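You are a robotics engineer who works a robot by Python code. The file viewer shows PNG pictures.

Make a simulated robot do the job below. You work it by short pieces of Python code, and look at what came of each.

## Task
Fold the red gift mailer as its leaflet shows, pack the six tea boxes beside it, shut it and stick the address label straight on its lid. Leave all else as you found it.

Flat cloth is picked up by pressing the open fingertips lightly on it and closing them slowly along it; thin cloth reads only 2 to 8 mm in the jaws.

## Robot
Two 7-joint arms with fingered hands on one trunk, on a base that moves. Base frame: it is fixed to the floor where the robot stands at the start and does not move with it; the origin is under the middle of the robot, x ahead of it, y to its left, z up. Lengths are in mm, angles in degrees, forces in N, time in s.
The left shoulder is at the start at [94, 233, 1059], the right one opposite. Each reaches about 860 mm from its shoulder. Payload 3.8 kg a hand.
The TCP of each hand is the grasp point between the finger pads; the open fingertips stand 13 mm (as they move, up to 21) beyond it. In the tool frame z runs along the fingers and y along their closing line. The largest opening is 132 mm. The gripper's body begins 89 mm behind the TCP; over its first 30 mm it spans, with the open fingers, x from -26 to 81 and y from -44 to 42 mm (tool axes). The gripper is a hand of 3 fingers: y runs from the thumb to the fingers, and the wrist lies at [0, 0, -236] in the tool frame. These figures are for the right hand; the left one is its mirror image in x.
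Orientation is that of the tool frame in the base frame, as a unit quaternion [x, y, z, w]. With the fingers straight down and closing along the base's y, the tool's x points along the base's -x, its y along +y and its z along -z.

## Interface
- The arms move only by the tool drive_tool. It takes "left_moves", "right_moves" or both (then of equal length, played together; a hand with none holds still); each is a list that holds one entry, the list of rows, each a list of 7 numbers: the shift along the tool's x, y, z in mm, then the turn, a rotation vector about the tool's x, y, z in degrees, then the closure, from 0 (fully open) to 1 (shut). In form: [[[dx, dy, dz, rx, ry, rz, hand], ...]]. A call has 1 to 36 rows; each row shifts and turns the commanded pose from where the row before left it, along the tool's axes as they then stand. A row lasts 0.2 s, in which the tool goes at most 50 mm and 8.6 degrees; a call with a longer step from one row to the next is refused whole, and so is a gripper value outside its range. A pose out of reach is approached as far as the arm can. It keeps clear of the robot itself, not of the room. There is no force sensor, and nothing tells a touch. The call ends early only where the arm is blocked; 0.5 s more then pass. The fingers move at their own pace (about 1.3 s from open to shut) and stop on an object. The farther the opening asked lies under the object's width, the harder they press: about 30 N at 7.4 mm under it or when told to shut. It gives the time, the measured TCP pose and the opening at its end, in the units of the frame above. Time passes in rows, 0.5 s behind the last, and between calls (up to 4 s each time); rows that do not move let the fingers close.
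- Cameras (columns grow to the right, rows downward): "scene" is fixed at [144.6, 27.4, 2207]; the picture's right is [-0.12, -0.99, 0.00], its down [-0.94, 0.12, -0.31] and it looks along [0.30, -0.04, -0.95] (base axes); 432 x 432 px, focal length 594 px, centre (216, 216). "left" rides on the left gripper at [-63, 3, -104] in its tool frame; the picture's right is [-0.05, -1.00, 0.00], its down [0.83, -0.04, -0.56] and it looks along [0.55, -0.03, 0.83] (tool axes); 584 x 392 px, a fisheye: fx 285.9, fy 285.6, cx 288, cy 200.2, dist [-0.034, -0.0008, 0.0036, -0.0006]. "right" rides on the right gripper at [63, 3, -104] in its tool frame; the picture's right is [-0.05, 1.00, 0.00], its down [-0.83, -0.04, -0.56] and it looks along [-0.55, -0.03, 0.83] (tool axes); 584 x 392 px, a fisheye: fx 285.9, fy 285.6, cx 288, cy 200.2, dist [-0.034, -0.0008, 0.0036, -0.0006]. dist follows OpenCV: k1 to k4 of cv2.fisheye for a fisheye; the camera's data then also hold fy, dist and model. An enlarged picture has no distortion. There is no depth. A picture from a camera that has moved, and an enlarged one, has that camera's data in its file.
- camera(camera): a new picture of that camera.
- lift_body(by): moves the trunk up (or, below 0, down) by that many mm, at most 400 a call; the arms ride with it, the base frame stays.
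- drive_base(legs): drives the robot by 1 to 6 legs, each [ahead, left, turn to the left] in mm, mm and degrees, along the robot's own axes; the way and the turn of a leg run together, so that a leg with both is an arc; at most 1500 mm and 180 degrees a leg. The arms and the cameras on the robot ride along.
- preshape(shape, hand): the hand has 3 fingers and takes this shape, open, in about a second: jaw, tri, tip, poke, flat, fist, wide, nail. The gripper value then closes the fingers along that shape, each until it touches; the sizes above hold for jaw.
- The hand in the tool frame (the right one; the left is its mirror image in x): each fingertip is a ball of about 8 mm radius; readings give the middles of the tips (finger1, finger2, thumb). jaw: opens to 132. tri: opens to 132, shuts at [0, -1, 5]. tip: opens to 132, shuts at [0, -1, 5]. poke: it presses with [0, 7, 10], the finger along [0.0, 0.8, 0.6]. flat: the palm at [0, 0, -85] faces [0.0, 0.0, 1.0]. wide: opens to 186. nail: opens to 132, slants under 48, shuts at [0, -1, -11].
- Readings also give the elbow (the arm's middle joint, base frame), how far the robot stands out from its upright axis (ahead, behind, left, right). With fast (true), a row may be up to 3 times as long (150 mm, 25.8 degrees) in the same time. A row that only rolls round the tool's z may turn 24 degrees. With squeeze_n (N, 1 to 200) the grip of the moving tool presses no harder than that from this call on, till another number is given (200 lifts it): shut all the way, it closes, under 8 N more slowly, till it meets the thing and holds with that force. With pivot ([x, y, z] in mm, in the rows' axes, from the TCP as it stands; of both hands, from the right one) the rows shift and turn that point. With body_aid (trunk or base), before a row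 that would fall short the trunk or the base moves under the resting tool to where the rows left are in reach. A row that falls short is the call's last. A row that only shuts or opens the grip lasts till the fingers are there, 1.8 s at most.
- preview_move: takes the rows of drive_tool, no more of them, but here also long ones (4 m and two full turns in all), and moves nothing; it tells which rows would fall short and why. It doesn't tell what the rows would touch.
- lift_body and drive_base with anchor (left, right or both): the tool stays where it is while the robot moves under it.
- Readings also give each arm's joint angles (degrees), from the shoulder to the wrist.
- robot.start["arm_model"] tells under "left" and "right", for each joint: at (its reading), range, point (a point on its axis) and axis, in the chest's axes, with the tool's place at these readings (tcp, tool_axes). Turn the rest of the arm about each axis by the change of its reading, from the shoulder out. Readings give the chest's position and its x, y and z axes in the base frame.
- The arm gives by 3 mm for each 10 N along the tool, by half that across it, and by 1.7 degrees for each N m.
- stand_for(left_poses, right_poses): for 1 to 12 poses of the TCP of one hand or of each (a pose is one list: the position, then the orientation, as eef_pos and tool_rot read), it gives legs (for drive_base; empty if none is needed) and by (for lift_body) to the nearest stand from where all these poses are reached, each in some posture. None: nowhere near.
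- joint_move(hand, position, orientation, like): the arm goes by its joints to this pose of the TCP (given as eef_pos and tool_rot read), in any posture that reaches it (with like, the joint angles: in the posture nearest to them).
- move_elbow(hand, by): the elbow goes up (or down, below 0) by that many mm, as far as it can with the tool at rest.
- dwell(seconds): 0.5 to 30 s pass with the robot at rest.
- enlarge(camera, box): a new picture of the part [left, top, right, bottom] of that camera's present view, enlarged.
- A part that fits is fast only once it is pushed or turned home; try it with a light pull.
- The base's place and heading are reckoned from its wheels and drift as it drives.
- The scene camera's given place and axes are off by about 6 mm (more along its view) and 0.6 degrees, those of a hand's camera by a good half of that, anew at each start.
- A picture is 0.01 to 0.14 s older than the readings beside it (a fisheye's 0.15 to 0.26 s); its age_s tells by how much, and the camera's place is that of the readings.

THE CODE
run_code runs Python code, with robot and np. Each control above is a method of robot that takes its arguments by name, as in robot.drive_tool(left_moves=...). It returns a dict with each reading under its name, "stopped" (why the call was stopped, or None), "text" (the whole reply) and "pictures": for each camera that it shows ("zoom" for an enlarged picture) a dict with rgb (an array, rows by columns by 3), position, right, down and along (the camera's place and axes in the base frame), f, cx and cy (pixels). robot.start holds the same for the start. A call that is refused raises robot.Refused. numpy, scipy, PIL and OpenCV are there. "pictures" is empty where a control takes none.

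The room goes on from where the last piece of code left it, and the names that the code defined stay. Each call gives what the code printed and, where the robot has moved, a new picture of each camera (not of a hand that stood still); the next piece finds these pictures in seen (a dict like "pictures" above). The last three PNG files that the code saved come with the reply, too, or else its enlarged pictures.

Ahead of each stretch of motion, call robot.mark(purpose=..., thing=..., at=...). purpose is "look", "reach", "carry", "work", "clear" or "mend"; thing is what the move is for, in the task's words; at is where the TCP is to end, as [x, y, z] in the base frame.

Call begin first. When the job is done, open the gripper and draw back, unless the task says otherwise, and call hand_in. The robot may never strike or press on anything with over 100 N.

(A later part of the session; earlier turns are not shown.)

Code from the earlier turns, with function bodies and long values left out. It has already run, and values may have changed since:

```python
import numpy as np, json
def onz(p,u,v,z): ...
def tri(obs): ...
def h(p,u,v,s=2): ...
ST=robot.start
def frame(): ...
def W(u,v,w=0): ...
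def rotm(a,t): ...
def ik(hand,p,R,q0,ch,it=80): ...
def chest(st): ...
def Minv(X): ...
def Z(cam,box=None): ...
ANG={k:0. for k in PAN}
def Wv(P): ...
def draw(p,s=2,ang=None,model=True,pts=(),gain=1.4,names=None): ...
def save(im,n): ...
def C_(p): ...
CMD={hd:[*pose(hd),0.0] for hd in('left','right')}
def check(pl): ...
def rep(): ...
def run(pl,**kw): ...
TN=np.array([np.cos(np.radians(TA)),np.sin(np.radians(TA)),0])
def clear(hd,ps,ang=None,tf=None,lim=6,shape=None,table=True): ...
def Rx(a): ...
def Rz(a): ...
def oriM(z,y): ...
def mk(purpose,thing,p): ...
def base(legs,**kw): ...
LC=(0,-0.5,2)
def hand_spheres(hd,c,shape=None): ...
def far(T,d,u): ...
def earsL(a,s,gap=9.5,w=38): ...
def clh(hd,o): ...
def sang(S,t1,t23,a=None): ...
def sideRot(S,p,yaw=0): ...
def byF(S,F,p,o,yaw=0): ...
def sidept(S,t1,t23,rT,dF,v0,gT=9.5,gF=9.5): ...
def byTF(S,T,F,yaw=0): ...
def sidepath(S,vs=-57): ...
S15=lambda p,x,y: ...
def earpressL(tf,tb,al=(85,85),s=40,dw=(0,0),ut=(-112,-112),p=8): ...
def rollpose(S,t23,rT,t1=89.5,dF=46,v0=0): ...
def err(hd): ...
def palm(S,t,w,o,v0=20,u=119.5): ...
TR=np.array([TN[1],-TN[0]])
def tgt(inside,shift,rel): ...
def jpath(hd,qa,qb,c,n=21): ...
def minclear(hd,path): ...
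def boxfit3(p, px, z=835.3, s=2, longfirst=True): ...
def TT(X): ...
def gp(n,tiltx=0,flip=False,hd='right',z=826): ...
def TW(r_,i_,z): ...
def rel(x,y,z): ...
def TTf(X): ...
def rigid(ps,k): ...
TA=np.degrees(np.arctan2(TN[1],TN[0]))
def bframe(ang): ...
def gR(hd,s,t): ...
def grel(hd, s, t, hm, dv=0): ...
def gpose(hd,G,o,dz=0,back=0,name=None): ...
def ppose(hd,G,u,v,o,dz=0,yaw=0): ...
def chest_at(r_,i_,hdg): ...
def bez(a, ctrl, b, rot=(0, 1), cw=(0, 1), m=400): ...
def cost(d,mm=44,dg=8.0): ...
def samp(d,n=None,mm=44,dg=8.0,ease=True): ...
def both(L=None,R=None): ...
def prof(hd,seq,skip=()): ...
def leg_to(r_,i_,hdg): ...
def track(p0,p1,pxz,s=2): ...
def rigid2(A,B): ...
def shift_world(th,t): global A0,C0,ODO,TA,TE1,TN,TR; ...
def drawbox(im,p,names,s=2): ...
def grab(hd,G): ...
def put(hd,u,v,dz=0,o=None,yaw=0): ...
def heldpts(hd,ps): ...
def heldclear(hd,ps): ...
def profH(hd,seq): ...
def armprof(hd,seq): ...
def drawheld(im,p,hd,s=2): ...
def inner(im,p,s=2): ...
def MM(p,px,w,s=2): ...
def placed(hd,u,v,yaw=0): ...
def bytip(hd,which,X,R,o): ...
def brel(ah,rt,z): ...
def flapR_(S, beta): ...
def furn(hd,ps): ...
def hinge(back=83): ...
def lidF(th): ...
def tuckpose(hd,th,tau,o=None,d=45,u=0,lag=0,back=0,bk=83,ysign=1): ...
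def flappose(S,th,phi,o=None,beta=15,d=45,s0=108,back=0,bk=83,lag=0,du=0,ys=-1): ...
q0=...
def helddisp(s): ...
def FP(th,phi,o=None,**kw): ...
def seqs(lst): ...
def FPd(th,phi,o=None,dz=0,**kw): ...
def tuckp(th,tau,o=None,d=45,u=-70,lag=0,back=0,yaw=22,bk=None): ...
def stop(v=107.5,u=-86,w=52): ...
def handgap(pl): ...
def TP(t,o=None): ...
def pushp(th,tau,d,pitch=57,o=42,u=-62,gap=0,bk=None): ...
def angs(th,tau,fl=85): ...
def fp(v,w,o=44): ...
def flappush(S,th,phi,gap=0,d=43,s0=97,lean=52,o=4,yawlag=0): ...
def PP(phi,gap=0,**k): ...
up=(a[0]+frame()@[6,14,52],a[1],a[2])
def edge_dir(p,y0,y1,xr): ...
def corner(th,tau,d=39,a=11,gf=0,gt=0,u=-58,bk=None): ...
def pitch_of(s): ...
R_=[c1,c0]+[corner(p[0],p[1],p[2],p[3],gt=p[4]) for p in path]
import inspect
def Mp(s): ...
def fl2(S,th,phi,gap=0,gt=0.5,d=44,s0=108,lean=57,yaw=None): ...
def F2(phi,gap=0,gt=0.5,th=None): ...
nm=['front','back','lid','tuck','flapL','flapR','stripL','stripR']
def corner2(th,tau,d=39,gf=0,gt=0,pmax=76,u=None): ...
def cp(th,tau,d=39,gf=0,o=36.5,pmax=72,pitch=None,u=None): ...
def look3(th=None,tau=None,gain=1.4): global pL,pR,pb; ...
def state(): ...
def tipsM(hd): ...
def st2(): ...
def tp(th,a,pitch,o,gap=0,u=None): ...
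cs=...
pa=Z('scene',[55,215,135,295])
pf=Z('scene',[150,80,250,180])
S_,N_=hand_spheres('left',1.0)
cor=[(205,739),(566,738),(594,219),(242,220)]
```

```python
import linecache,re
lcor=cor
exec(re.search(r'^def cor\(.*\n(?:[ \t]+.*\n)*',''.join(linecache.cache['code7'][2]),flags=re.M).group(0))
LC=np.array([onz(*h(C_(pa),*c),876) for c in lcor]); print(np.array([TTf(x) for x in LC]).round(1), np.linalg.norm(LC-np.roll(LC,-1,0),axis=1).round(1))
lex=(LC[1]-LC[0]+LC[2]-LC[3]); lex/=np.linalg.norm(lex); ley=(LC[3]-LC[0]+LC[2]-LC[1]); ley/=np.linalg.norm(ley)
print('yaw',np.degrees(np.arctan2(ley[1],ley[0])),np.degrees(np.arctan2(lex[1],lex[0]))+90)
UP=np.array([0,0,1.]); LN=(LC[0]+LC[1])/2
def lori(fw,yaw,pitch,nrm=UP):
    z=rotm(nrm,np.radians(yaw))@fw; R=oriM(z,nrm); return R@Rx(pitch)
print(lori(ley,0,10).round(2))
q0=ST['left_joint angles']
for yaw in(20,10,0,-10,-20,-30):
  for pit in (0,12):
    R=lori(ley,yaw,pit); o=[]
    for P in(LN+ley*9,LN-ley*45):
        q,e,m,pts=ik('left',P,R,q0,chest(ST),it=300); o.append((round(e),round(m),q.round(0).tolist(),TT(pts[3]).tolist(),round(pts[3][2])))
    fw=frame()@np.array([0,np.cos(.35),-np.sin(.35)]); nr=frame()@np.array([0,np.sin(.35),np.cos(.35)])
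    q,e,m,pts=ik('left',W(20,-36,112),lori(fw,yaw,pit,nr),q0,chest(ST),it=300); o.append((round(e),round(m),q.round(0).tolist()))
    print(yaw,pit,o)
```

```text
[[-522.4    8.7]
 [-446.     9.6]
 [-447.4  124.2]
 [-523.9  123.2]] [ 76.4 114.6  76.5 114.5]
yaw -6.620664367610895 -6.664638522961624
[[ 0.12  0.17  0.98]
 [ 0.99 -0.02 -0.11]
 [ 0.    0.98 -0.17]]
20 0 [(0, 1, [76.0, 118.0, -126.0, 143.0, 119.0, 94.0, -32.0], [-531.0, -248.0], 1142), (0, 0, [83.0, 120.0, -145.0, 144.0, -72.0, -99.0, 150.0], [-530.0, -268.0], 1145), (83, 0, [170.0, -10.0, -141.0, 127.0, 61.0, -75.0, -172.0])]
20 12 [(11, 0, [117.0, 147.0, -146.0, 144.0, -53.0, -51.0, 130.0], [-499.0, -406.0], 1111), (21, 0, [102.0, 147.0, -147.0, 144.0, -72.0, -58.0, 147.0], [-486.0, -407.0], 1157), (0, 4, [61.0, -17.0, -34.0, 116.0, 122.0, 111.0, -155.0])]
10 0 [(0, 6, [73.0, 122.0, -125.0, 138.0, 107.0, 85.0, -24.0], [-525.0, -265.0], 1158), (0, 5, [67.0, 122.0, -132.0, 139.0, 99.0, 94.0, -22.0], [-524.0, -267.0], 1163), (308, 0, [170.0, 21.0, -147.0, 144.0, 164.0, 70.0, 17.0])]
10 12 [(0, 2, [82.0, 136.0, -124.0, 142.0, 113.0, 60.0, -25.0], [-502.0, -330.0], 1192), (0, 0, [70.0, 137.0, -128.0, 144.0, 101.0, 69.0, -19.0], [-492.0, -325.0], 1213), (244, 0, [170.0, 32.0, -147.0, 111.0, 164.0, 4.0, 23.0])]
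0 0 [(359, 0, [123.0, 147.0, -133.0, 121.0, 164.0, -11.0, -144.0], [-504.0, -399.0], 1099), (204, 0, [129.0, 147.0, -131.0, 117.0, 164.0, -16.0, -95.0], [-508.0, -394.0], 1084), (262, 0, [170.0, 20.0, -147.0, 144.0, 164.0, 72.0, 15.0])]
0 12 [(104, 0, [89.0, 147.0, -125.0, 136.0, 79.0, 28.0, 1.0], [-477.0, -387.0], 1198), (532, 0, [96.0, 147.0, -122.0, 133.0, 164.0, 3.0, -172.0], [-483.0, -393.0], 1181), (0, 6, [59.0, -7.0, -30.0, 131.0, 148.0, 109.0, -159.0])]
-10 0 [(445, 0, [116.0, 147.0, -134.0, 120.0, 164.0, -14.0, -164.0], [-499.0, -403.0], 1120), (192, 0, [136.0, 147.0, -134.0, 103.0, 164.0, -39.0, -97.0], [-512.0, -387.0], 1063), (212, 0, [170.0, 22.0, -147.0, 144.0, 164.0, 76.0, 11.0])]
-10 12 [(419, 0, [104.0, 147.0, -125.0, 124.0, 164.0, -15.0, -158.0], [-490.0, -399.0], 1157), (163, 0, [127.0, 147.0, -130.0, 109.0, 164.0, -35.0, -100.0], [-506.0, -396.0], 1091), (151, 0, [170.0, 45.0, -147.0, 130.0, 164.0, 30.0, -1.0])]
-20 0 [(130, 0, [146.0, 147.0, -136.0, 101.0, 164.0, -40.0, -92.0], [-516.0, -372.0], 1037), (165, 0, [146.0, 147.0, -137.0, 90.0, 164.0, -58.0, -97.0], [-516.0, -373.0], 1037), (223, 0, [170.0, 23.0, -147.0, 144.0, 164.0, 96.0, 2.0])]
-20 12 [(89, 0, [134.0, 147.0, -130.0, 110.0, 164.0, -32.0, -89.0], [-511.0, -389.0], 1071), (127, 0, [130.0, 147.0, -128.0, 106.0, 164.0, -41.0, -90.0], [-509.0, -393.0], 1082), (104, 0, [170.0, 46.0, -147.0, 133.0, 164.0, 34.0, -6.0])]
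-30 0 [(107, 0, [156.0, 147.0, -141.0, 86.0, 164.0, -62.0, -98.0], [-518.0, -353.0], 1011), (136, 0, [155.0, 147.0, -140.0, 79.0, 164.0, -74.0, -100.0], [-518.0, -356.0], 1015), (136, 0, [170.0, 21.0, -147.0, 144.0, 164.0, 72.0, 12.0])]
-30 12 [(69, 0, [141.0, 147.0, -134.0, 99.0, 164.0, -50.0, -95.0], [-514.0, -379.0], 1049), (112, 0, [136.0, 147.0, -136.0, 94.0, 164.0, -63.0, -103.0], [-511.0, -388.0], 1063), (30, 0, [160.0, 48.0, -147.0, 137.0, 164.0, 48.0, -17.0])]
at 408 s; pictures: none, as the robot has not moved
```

```python
print(chest(ST)); print({k:v for k,v in ST.items() if 'left' not in k and 'right' not in k and k not in('text','pictures')})
```

```text
(array([  78.9, -180.9, 1052.9]), array([[ 8.677e-01,  1.410e-01,  4.766e-01],
       [-1.236e-01,  9.900e-01, -6.800e-02],
       [-4.815e-01,  1.000e-04,  8.765e-01]]))
{'stopped': None, 'clock': 407.5, 'robot x, y, heading': [32.9, -174.6, -8.1], 'stands out': [696.0, 280.0, 458.0, 301.0], 'chest position': [78.9, -180.9, 1052.9], 'chest axes': [[0.8677, -0.1236, -0.4815], [0.141, 0.99, 0.0001], [0.4766, -0.068, 0.8765]]}
at 408 s; pictures: none, as the robot has not moved
```

```python
b0=np.array(ST['robot x, y, heading']); pc0,Rc0=chest(ST)
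def ch_at(r_,i_,hdg):
    Rb=Rz(TA+hdg-b0[2]); return Rb@(pc0-[b0[0],b0[1],0])+TW(r_,i_,0)*[1,1,0],Rb@Rc0
def bestik(hd,P,R,ch,seeds):
    best=None
    for q0 in seeds:
        q,e,m,pts=ik(hd,P,R,q0,ch,it=70)
        sc=m if e<1 else -e
        if best is None or sc>best[0]: best=(sc,q)
    return best
t20=np.radians(20); fw=frame()@np.array([0,np.cos(t20),-np.sin(t20)]); nr=frame()@np.array([0,np.sin(t20),np.cos(t20)])
sdL=[[60,45,-40,110,60,10,20],[70,70,-50,110,110,-30,-40]]; sdR=[[80,60,-40,95,110,-70,-80]]
res=[]
for hdg in(-4,):
 for r_ in(-60,-130,-200,-270):
  for i_ in(-440,-500,-560):
    ch=ch_at(r_,i_,hdg); row=[]
    for yaw in(0,-15):
        ps_=[(LN-ley*45,lori(ley,yaw,0)),(LN+ley*9,lori(ley,yaw,0)),(W(20,-36,112),lori(fw,yaw,0,nr)),(W(20,-100,110),lori(fw,yaw,0,nr))]
        row.append([round(bestik('left',P,R,ch,sdL)[0]) for P,R in ps_])
    rr=[round(bestik('right',W(20,v_,88),frame()@gR('right',s_,t_),ch,sdR)[0]) for v_,s_,t_ in((50,30,0),(50,30,20),(-35,30,20))]
    print(hdg,r_,i_,row,rr)
print((frame().T@(frame()@gR('right',30,20))).round(2))
```

```text
-4 -60 -440 [[4, 8, 18, 15], [15, 19, 25, 15]] [31, 48, 42]
-4 -60 -500 [[8, 14, 24, 18], [19, 25, 35, 25]] [-28, 46, 48]
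-4 -60 -560 [[15, 23, 34, 24], [25, 33, 48, 34]] [-779, -350, 47]
-4 -130 -440 [[-107, 3, 15, 12], [3, 8, 30, 19]] [29, 46, 42]
-4 -130 -500 [[3, 7, 25, 15], [8, 15, 40, 29]] [-41, 44, 47]
-4 -130 -560 [[8, 16, 35, 24], [15, 23, 46, 40]] [-409, -211, 45]
-4 -200 -440 [[-34, -3, 19, 11], [-9, 0, 31, 21]] [25, 44, 44]
-4 -200 -500 [[-9, 2, 29, 18], [1, 7, 40, 30]] [-72, 41, 45]
-4 -200 -560 [[3, 12, 27, 28], [8, 16, 35, 41]] [-198, -31, 43]
-4 -270 -440 [[-44, -19, 13, 7], [-37, 0, 27, 23]] [20, 41, 47]
-4 -270 -500 [[-16, 2, 14, 14], [0, 3, 26, 28]] [-439, 37, 42]
-4 -270 -560 [[3, 11, -10, 15], [4, 13, 21, 27]] [-710, -103, 39]
[[ 0.   -0.87 -0.5 ]
 [-0.94 -0.17  0.3 ]
 [-0.34  0.47 -0.81]]
at 408 s; pictures: none, as the robot has not moved
```

```python
STAND=(-30,-520); Dv=(TW(*STAND,0)-np.array([b0[0],b0[1],0]))*[1,1,0]; print(Dv.round(), TTf([b0[0],b0[1],0]).round())
LY=-15; RL=lori(ley,LY,0)
midL=(LN-ley*45+UP*100-Dv,RL,clh('left',34))
RH=frame()@gR('right',30,20)
waitR=(W(175,10,185)-Dv,RH,clh('right',4))
dL=bez(tuple(CMD['left']),[W(-150,135,130),W(-300,60,200)],midL,rot=(0.1,0.95),cw=(0.3,0.8))
dR=bez(tuple(CMD['right']),[W(-66,-74,190),W(60,20,200)],waitR,rot=(0.2,0.95),cw=(0.3,0.8))
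sL=samp(dL); sR=samp(dR,n=len(sL)); sL=samp(dL,n=len(sR)); pl=both(sL,sR); check(pl)
A=angs(0,85,95)
print('R',[round(min(list(clear('right',s,A,lim=60).values())+[60])) for s in sR])
print('L',[round(min(list(clear('left',s,A,lim=60).values())+[60])) for s in sL])
print([(furn('left',s)['leaf'][0],furn('left',s)['disp'][0]) for s in sL]); print(handgap(pl)); print([Minv(s[0]).round(0).tolist() for s in sR[:4]])
```

```text
[-161.   67.    0.] [  16. -351.]
left 15 rows; ik err 0.0 margin 17 q [ -5.  50.  46. 126.  92. -24. -24.] elbow [-448. -600.   78.]
right 15 rows; ik err 0.0 margin 26 q [112.  66. -61.  66. 107. -74. -65.] elbow [ 447. -150.  300.]
every row is in reach
left fingertips at the last pose, as now bent (base frame): [[572.0, 199.0, 986.0], [580.0, 222.0, 985.0], [574.0, 211.0, 964.0]]
right fingertips at the last pose, as now bent (base frame): [[692.0, -441.0, 992.0], [714.0, -445.0, 1001.0], [702.0, -503.0, 965.0]]
R [15, 45, 60, 60, 60, 60, 60, 60, 60, 60, 60, 60, 60, 60, 60]
L [1, 16, 36, 60, 60, 60, 60, 60, 60, 60, 60, 60, 60, 60, 60]
[(87, 215), (98, 209), (110, 186), (123, 163), (137, 142), (150, 124), (165, 110), (179, 99), (194, 90), (209, 81), (224, 66), (238, 53), (253, 44), (268, 39), (278, 37)]
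[108, 124, 142, 170, 199, 224, 257, 297, 342, 392, 445, 501, 553, 607, 644]
[[-64.0, -73.0, 101.0], [-48.0, -61.0, 139.0], [-27.0, -43.0, 160.0], [-7.0, -26.0, 171.0]]
at 408 s; pictures: scene
```

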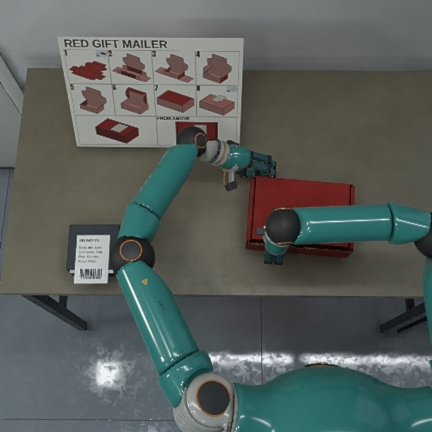

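```python
dL=bez(tuple(CMD['left']),[W(-110,165,130),W(-300,60,220)],midL,rot=(0.12,0.95),cw=(0.3,0.8))
sL=samp(dL); sR=samp(dR,n=len(sL)); pl=both(sL,sR)
print('L',[round(min(list(clear('left',s,A,lim=60).values())+[60])) for s in sL],[(furn('left',s)['leaf'][0],furn('left',s)['disp'][0]) for s in sL])
q=ST['left_joint angles']; o=[]
for s in sL:
    q,e,m,pts=ik('left',s[0],s[1],q,chest(ST),it=40); X=pts[3]+np.linspace(0,1,12)[:,None]*(pts[5]-pts[3]); T=np.array([np.append(TTf(x),x[2]) for x in X])
    o.append(round((np.linalg.norm(np.maximum(abs(T-[-487,96,838])-[61,56,39],0),axis=1)-50).min()))
print(o)
if min(o)>25:
    mk('reach','address label',midL[0]); r=run(pl)
    pb=Z('scene',[240,160,380,300]); ANG.update(angs(0,85,95)); save(draw(pb,names=nm,gain=1.8),'a.png')
```

```text
L [7, 30, 48, 60, 60, 60, 60, 60, 60, 60, 60, 60, 60, 60] [(84, 224), (94, 228), (109, 203), (125, 177), (141, 153), (157, 133), (174, 119), (190, 105), (206, 94), (222, 79), (238, 62), (253, 50), (269, 42), (278, 37)]
[101, 101, 78, 69, 68, 72, 76, 82, 88, 93, 98, 101, 110, 119]
t 411.7
left M [-435.3  -88.3  175.3] err [ 2.6 -1.7 -0.7] rot [ 0.1 -0.3  0.1] w 33.3 q [-23.  64.  45. 125. 139.  -4. -62.]
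   tips [[-422.5, -85.3, 200.3], [-445.8, -81.0, 200.3], [-433.6, -84.4, 148.9]] tool [[-12.2, 24.9, 5.1], [11.5, 25.0, 5.5], [-0.9, -26.4, 4.1]]
right M [208.5 181.9 182.9] err [ 1.1  0.3 -2.1] rot [ 0.2  0.3 -0. ] w 4.3 q [110.  65. -56.  67. 105. -75. -64.]
   tips [[197.5, 170.7, 179.1], [197.1, 193.5, 188.1], [216.2, 185.7, 174.2]] tool [[11.8, 9.6, 5.3], [-12.7, 10.3, 5.0], [-0.6, -11.4, 4.3]]
at 412 s; pictures: scene, right, left, a.png
```

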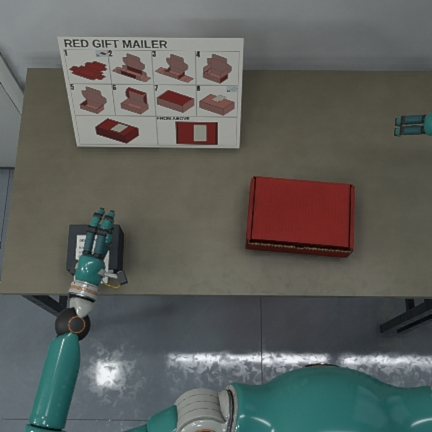

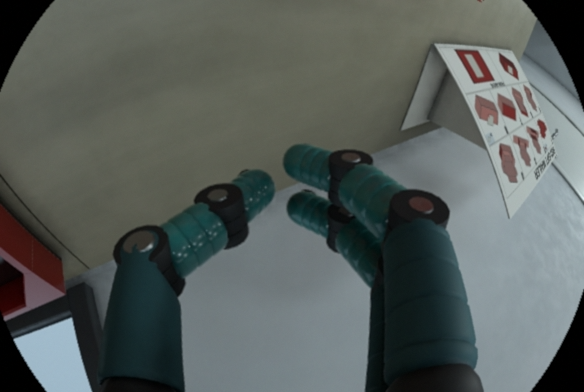

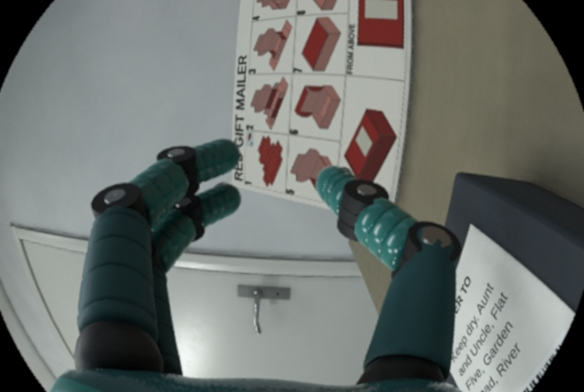

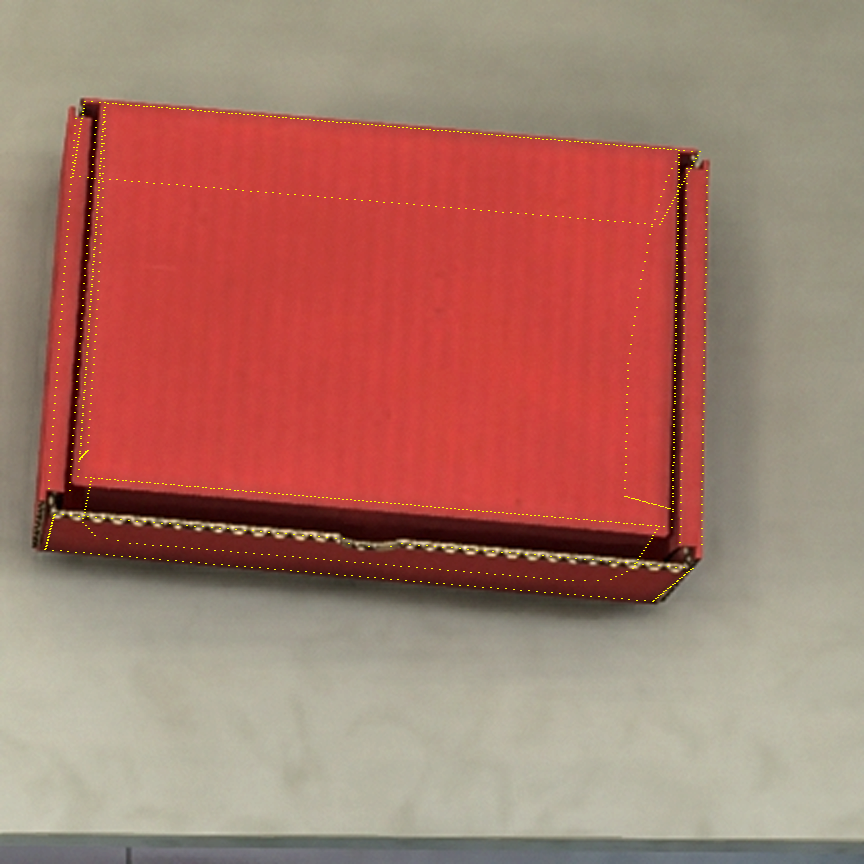

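```python
leg=leg_to(*STAND,b0[2]-TA); print(leg)
mk('reach','address label',midL[0]+Dv)
r=base([leg]); rep()
pS=Z('scene'); pL=Z('left'); pa=Z('scene',[45,215,145,315]); pa2=Z('scene',[345,170,415,240])
tl=[Wv(x) for x in tipsM('left')]; tr=[Wv(x) for x in tipsM('right')]
save(draw(pa,model=False,pts=list(LC)+tl,gain=1.2),'a.png'); save(draw(pL,model=False,pts=list(LC),gain=1.2),'b.png'); save(draw(pa2,model=False,pts=tr,gain=1.2),'c.png')
```

```text
[-169.1, 43.6, 0.0]
base [-126.8 -109.5   -8.2] t 413.7
left M [-466.9 -256.3  174.5] err [ 1.1 -0.9 -1.5] rot [ 0.1 -0.3 -0. ] w 33.3 q [-23.  64.  45. 125. 139.  -4. -62.]
   tips [[-454.1, -253.4, 199.5], [-477.4, -248.9, 199.5], [-465.2, -252.4, 148.1]] tool [[-12.2, 24.9, 5.1], [11.5, 25.0, 5.5], [-0.9, -26.4, 4.1]]
right M [178.5   9.3 184.2] err [ 0.8 -2.3 -0.8] rot [ 0.1  0.1 -0.3] w 4.3 q [110.  65. -56.  67. 104. -75. -64.]
   tips [[167.5, -1.7, 180.4], [167.2, 21.1, 189.4], [186.3, 13.1, 175.5]] tool [[11.8, 9.6, 5.3], [-12.7, 10.3, 5.0], [-0.6, -11.4, 4.3]]
at 414 s; pictures: scene, right, left, a.png, b.png, c.png
```

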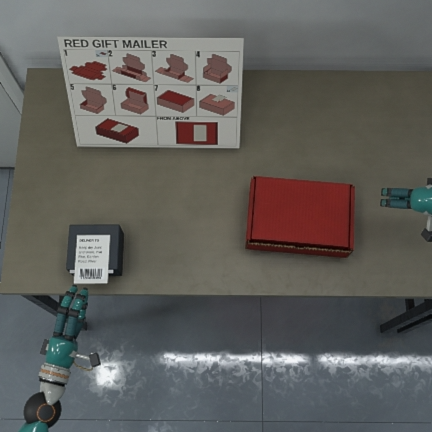

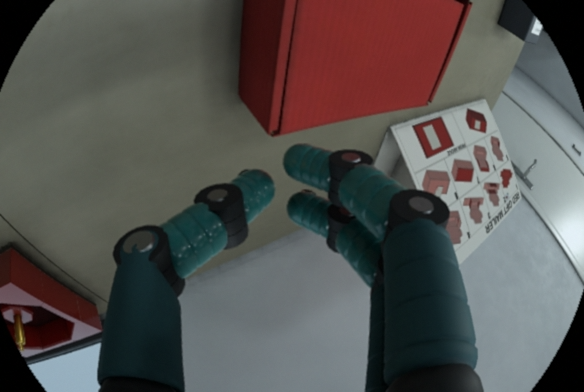

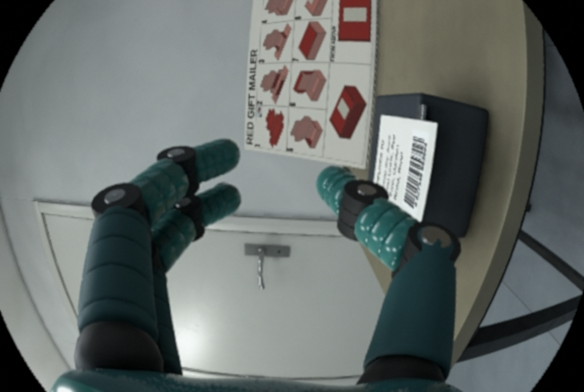

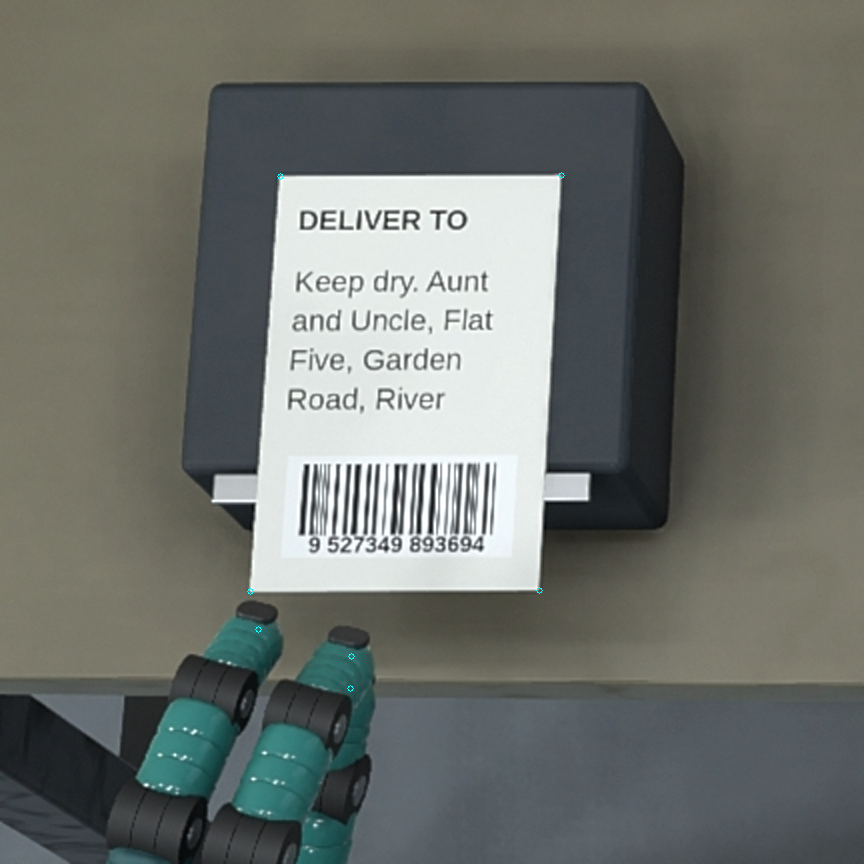

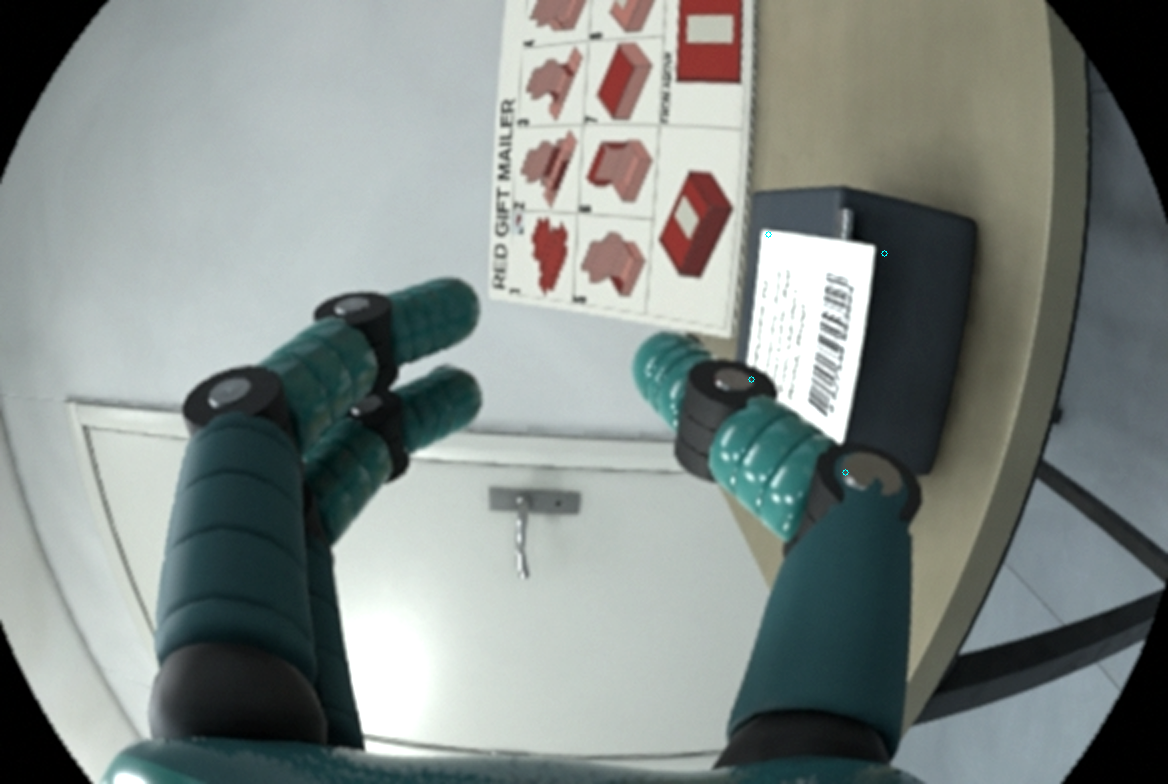

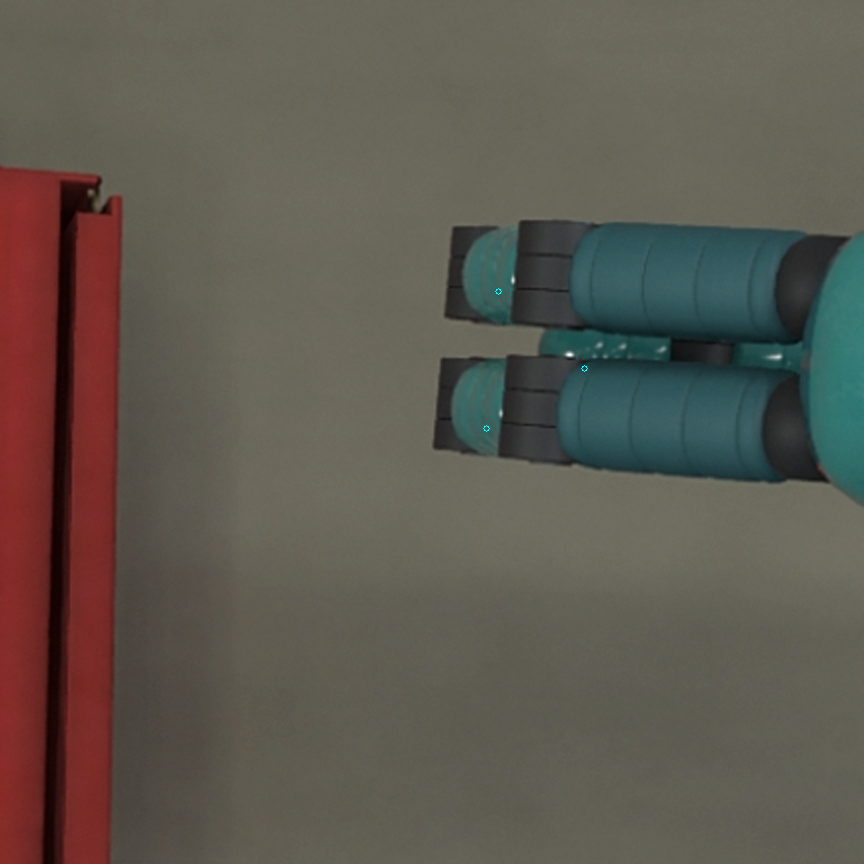

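```python
pR=Z('right'); pz=Z('left',[360,85,500,225])
ANG.update(angs(0,84,95))
save(draw(pR,names=['lid','back','sideR','stripR','front'],gain=1.5),'a.png'); save(draw(pz,model=False,pts=list(LC),gain=1.0),'b.png')
```

```text
at 414 s; pictures: a.png, b.png
```

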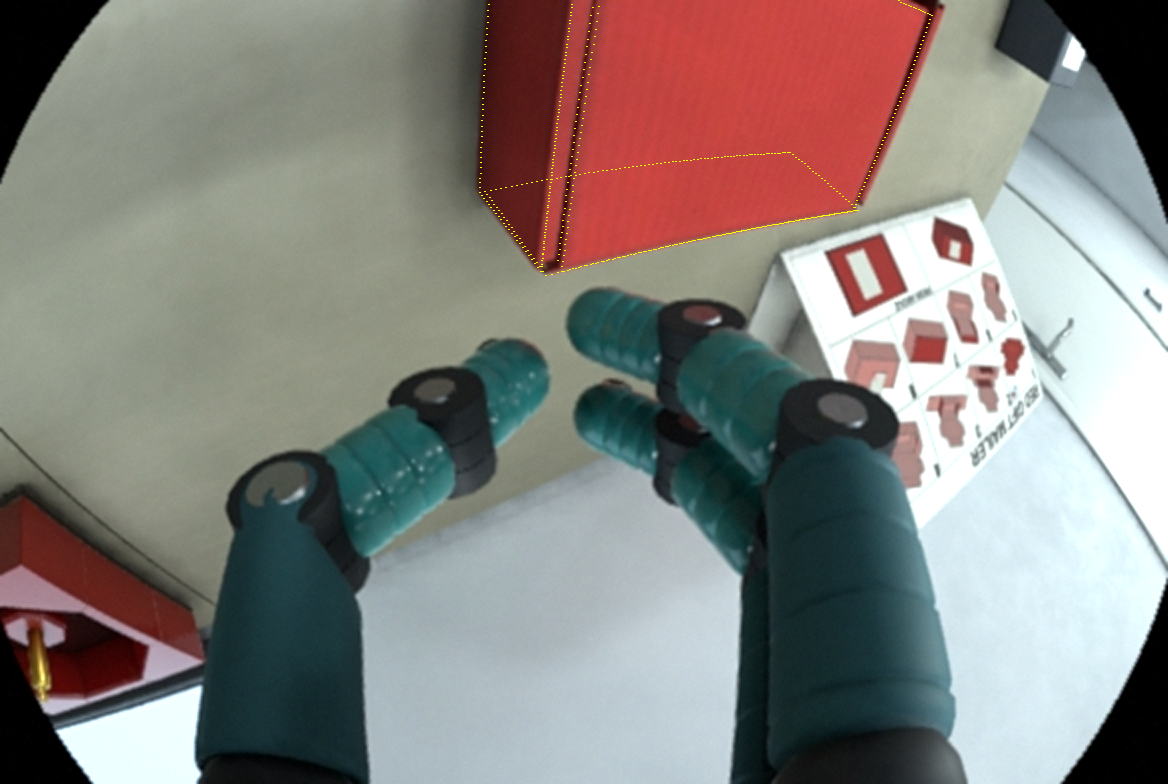

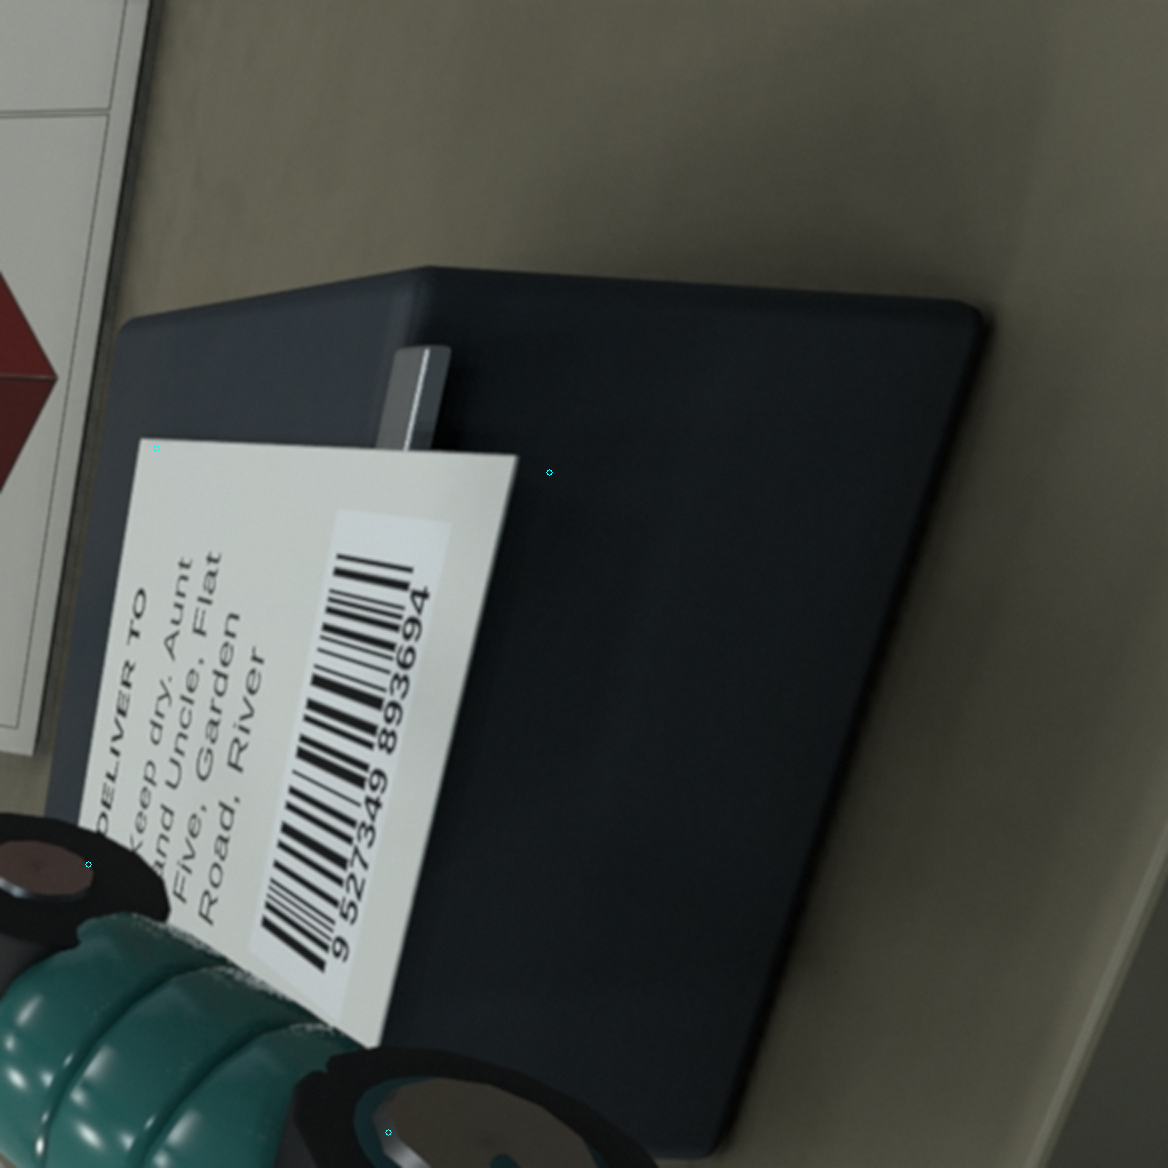

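```python
for a_,b_ in(((540,591),(518,456)),((561,175),(141,438))):
    X,e=tri([h(C_(pa),*a_),h(C_(pz),*b_)]); print(TTf(X).round(1),X[2].round(1),np.round(e,1))
# offsets of the seen fingertips (scene) against the readings
for hd,p_,px in(('left',pa,[(348,655),(253,628)]),('right',pa2,[(483,408),(494,273)])):
    for T,x in zip(tipsM(hd)[:2],px):
        X=Wv(T); Y=onz(*h(C_(p_),*x),X[2]); print(hd,(TTf(Y)-TTf(X)).round(1))
```

```text
[-444.8    8.5] 880.5 [0.2 0.2]
[-446.4  123.1] 879.6 [0.6 0.6]
left [-0.9  0.3]
left [-1.3  0.4]
right [-0.3  3.8]
right [-0.5  3.5]
at 414 s; pictures: none, as the robot has not moved
```

```python
LZ=879.5
LC=np.array([onz(*h(C_(pa),*c),LZ) for c in [(250,591),(540,591),(561,175),(280,176)]]); LN=(LC[0]+LC[1])/2
print(np.array([TTf(x) for x in LC]).round(1), np.linalg.norm(LC-np.roll(LC,-1,0),axis=1).round(1))
preL=(LN-ley*22,RL,clh('left',34))
sL=samp(bez(tuple(CMD['left']),[LN-ley*48+UP*5],preL)); pl={'left':sL}; check(pl); print([furn('left',s)['disp'][0] for s in sL],[(TT(s[0]).tolist(),round(s[0][2])) for s in sL])
mk('reach','address label',preL[0]); r=run(pl)
pL=Z('left'); pa=Z('scene',[45,215,145,315]); pz=Z('left',[220,70,380,230]); tl=[Wv(x) for x in tipsM('left')]
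save(draw(pa,model=False,pts=list(LC)+tl,gain=1.2),'a.png'); save(draw(pz,model=False,pts=list(LC)+tl,gain=1.2),'b.png')
```

```text
[[-521.7    8.1]
 [-445.2    8.7]
 [-447.   123.2]
 [-523.1  122.2]] [ 76.5 114.5  76.1 114.2]
left 4 rows; ik err 0.0 margin 20 q [ -1.  43.  34. 117. 107. -21. -53.] elbow [-452. -758.   33.]
every row is in reach
left fingertips at the last pose, as now bent (base frame): [[430.0, 263.0, 903.0], [440.0, 285.0, 903.0], [434.0, 274.0, 852.0]]
[82, 65, 54, 42] [([-481.0, -34.0], 959), ([-482.0, -34.0], 924), ([-483.0, -26.0], 890), ([-483.0, -14.0], 880)]
t 414.9
left M [-469.5 -237.3   76.9] err [ 2.1 -1.3 -2.6] rot [ 0.2 -0.3 -0.1] w 33.3 q [ -6.  51.  30. 116. 129. -12. -70.]
   tips [[-456.7, -234.4, 101.9], [-480.0, -230.0, 101.9], [-467.7, -233.3, 50.5]] tool [[-12.2, 24.9, 5.1], [11.5, 25.0, 5.5], [-0.9, -26.4, 4.1]]
right M [179.1  10.5 183.5] err [ 1.3 -1.2 -1.5] rot [ 0.2  0.1 -0.2] w 4.3 q [110.  65. -56.  67. 104. -75. -64.]
   tips [[168.1, -0.6, 179.6], [167.8, 22.2, 188.7], [186.9, 14.3, 174.9]] tool [[11.8, 9.6, 5.3], [-12.7, 10.3, 5.0], [-0.6, -11.4, 4.3]]
at 415 s; pictures: scene, left, a.png, b.png
```

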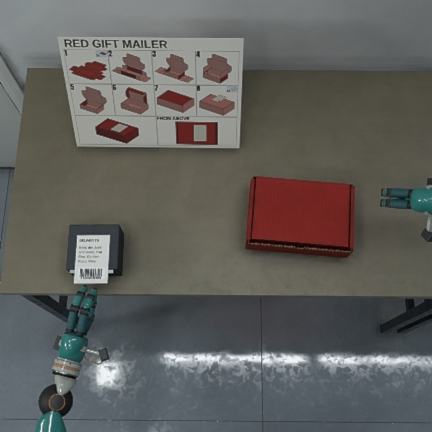

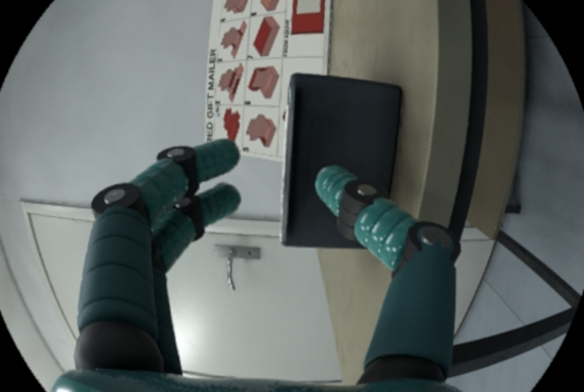

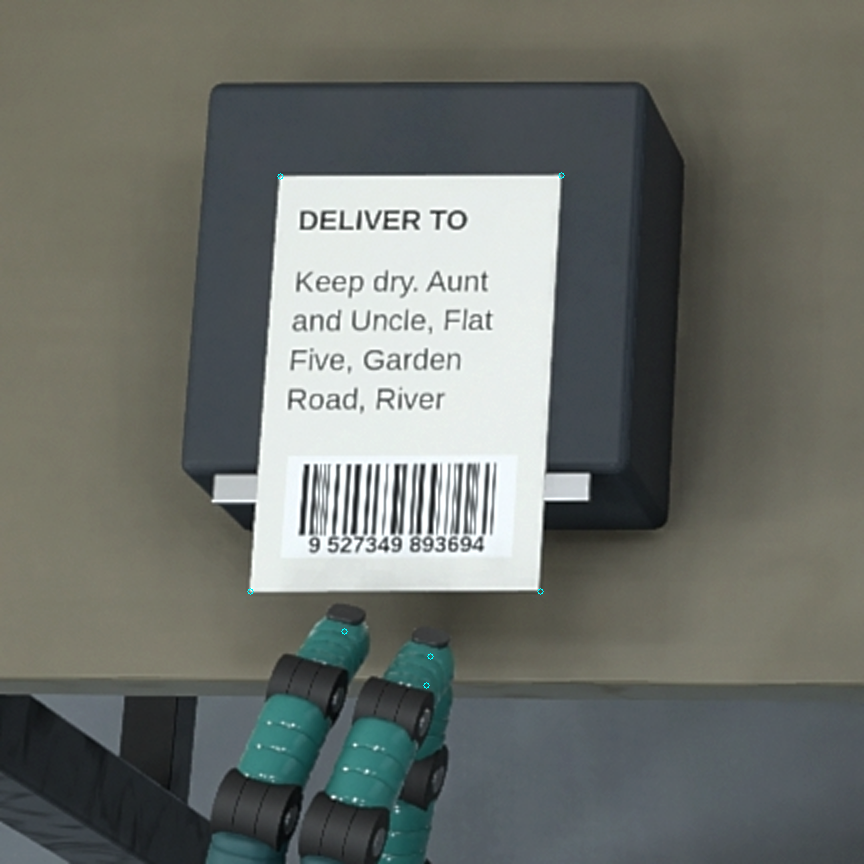

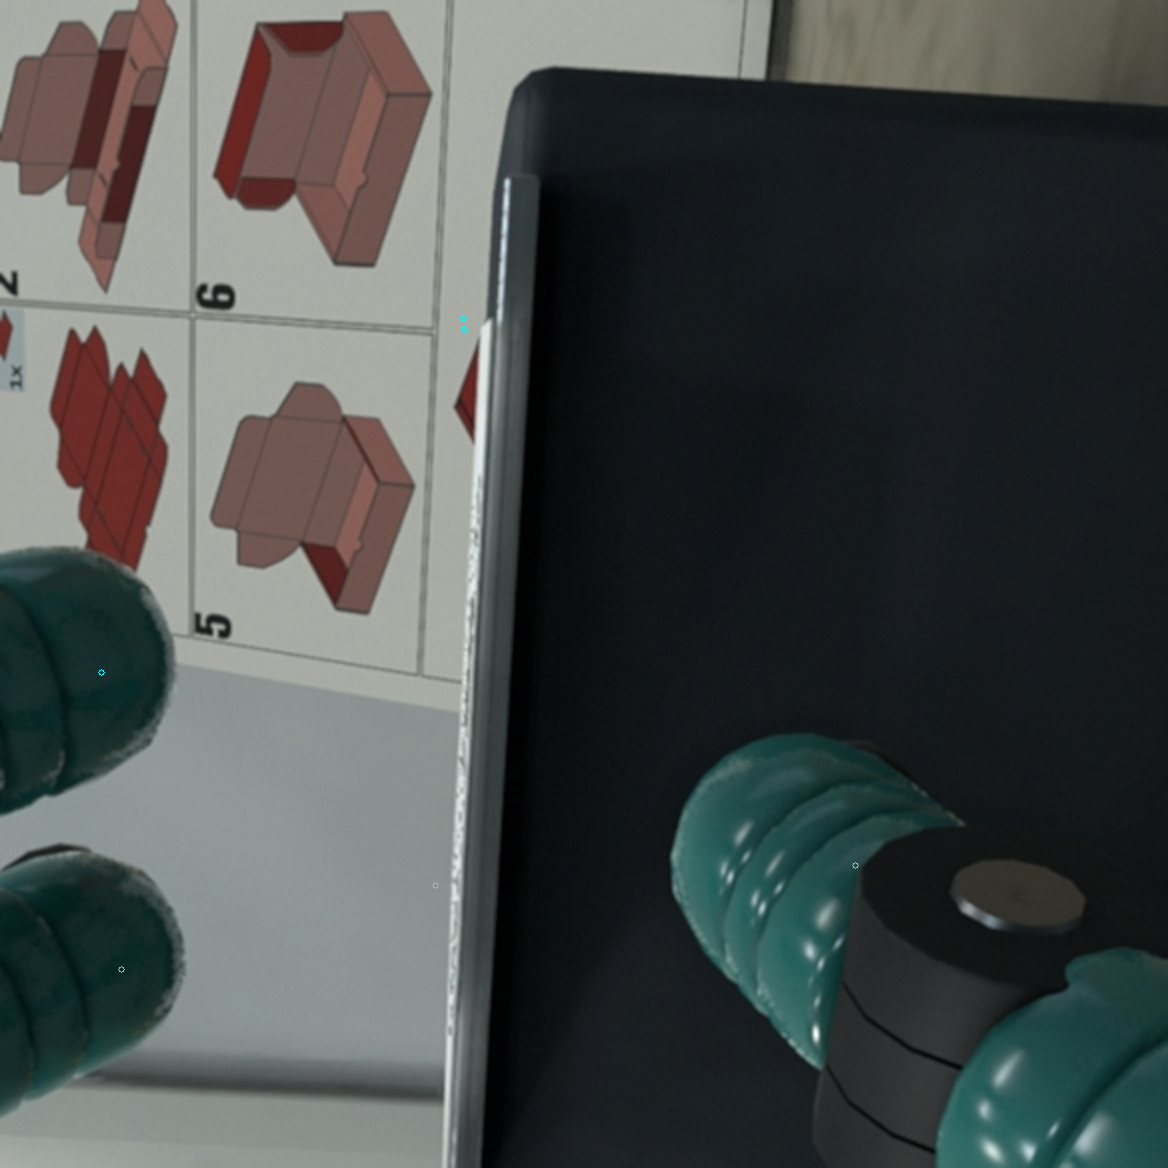

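```python
pickL=(LN+ley*8-UP*3-lex*1.5,RL,clh('left',26))
sL=samp(bez(tuple(CMD['left']),[],pickL),mm=20); pl={'left':sL}; print(len(sL))
mk('reach','address label',pickL[0]); r=run(pl)
pL=Z('left'); pa=Z('scene',[60,225,130,295]); pz=Z('left',[220,90,380,250]); tl=[Wv(x) for x in tipsM('left')]
save(draw(pa,model=False,pts=list(LC)+tl,gain=1.2),'a.png'); save(draw(pz,model=False,pts=list(LC)+tl,gain=1.6),'b.png'); print([((x-LN)@ley).round(1) for x in tl])
```

```text
3
t 415.9
left M [-474.4 -207.2   75.6] err [ 1.4 -0.9 -0.9] rot [ 0.1 -0.3 -0.2] w 24.2 q [ -1.  54.  26. 112. 131. -10. -72.]
   tips [[-461.6, -204.4, 96.4], [-485.9, -200.0, 95.6], [-473.2, -201.4, 53.4]] tool [[-12.2, 20.7, 5.0], [12.5, 20.0, 5.1], [-0.1, -22.2, 5.8]]
right M [179.1  10.5 183.3] err [ 1.3 -1.2 -1.7] rot [ 0.1  0.1 -0.3] w 4.3 q [110.  65. -56.  67. 104. -75. -64.]
   tips [[168.1, -0.6, 179.5], [167.8, 22.2, 188.5], [186.9, 14.2, 174.6]] tool [[11.8, 9.6, 5.3], [-12.7, 10.3, 5.0], [-0.6, -11.4, 4.3]]
[np.float64(8.5), np.float64(15.1), np.float64(12.5)]
at 416 s; pictures: scene, left, a.png, b.png
```

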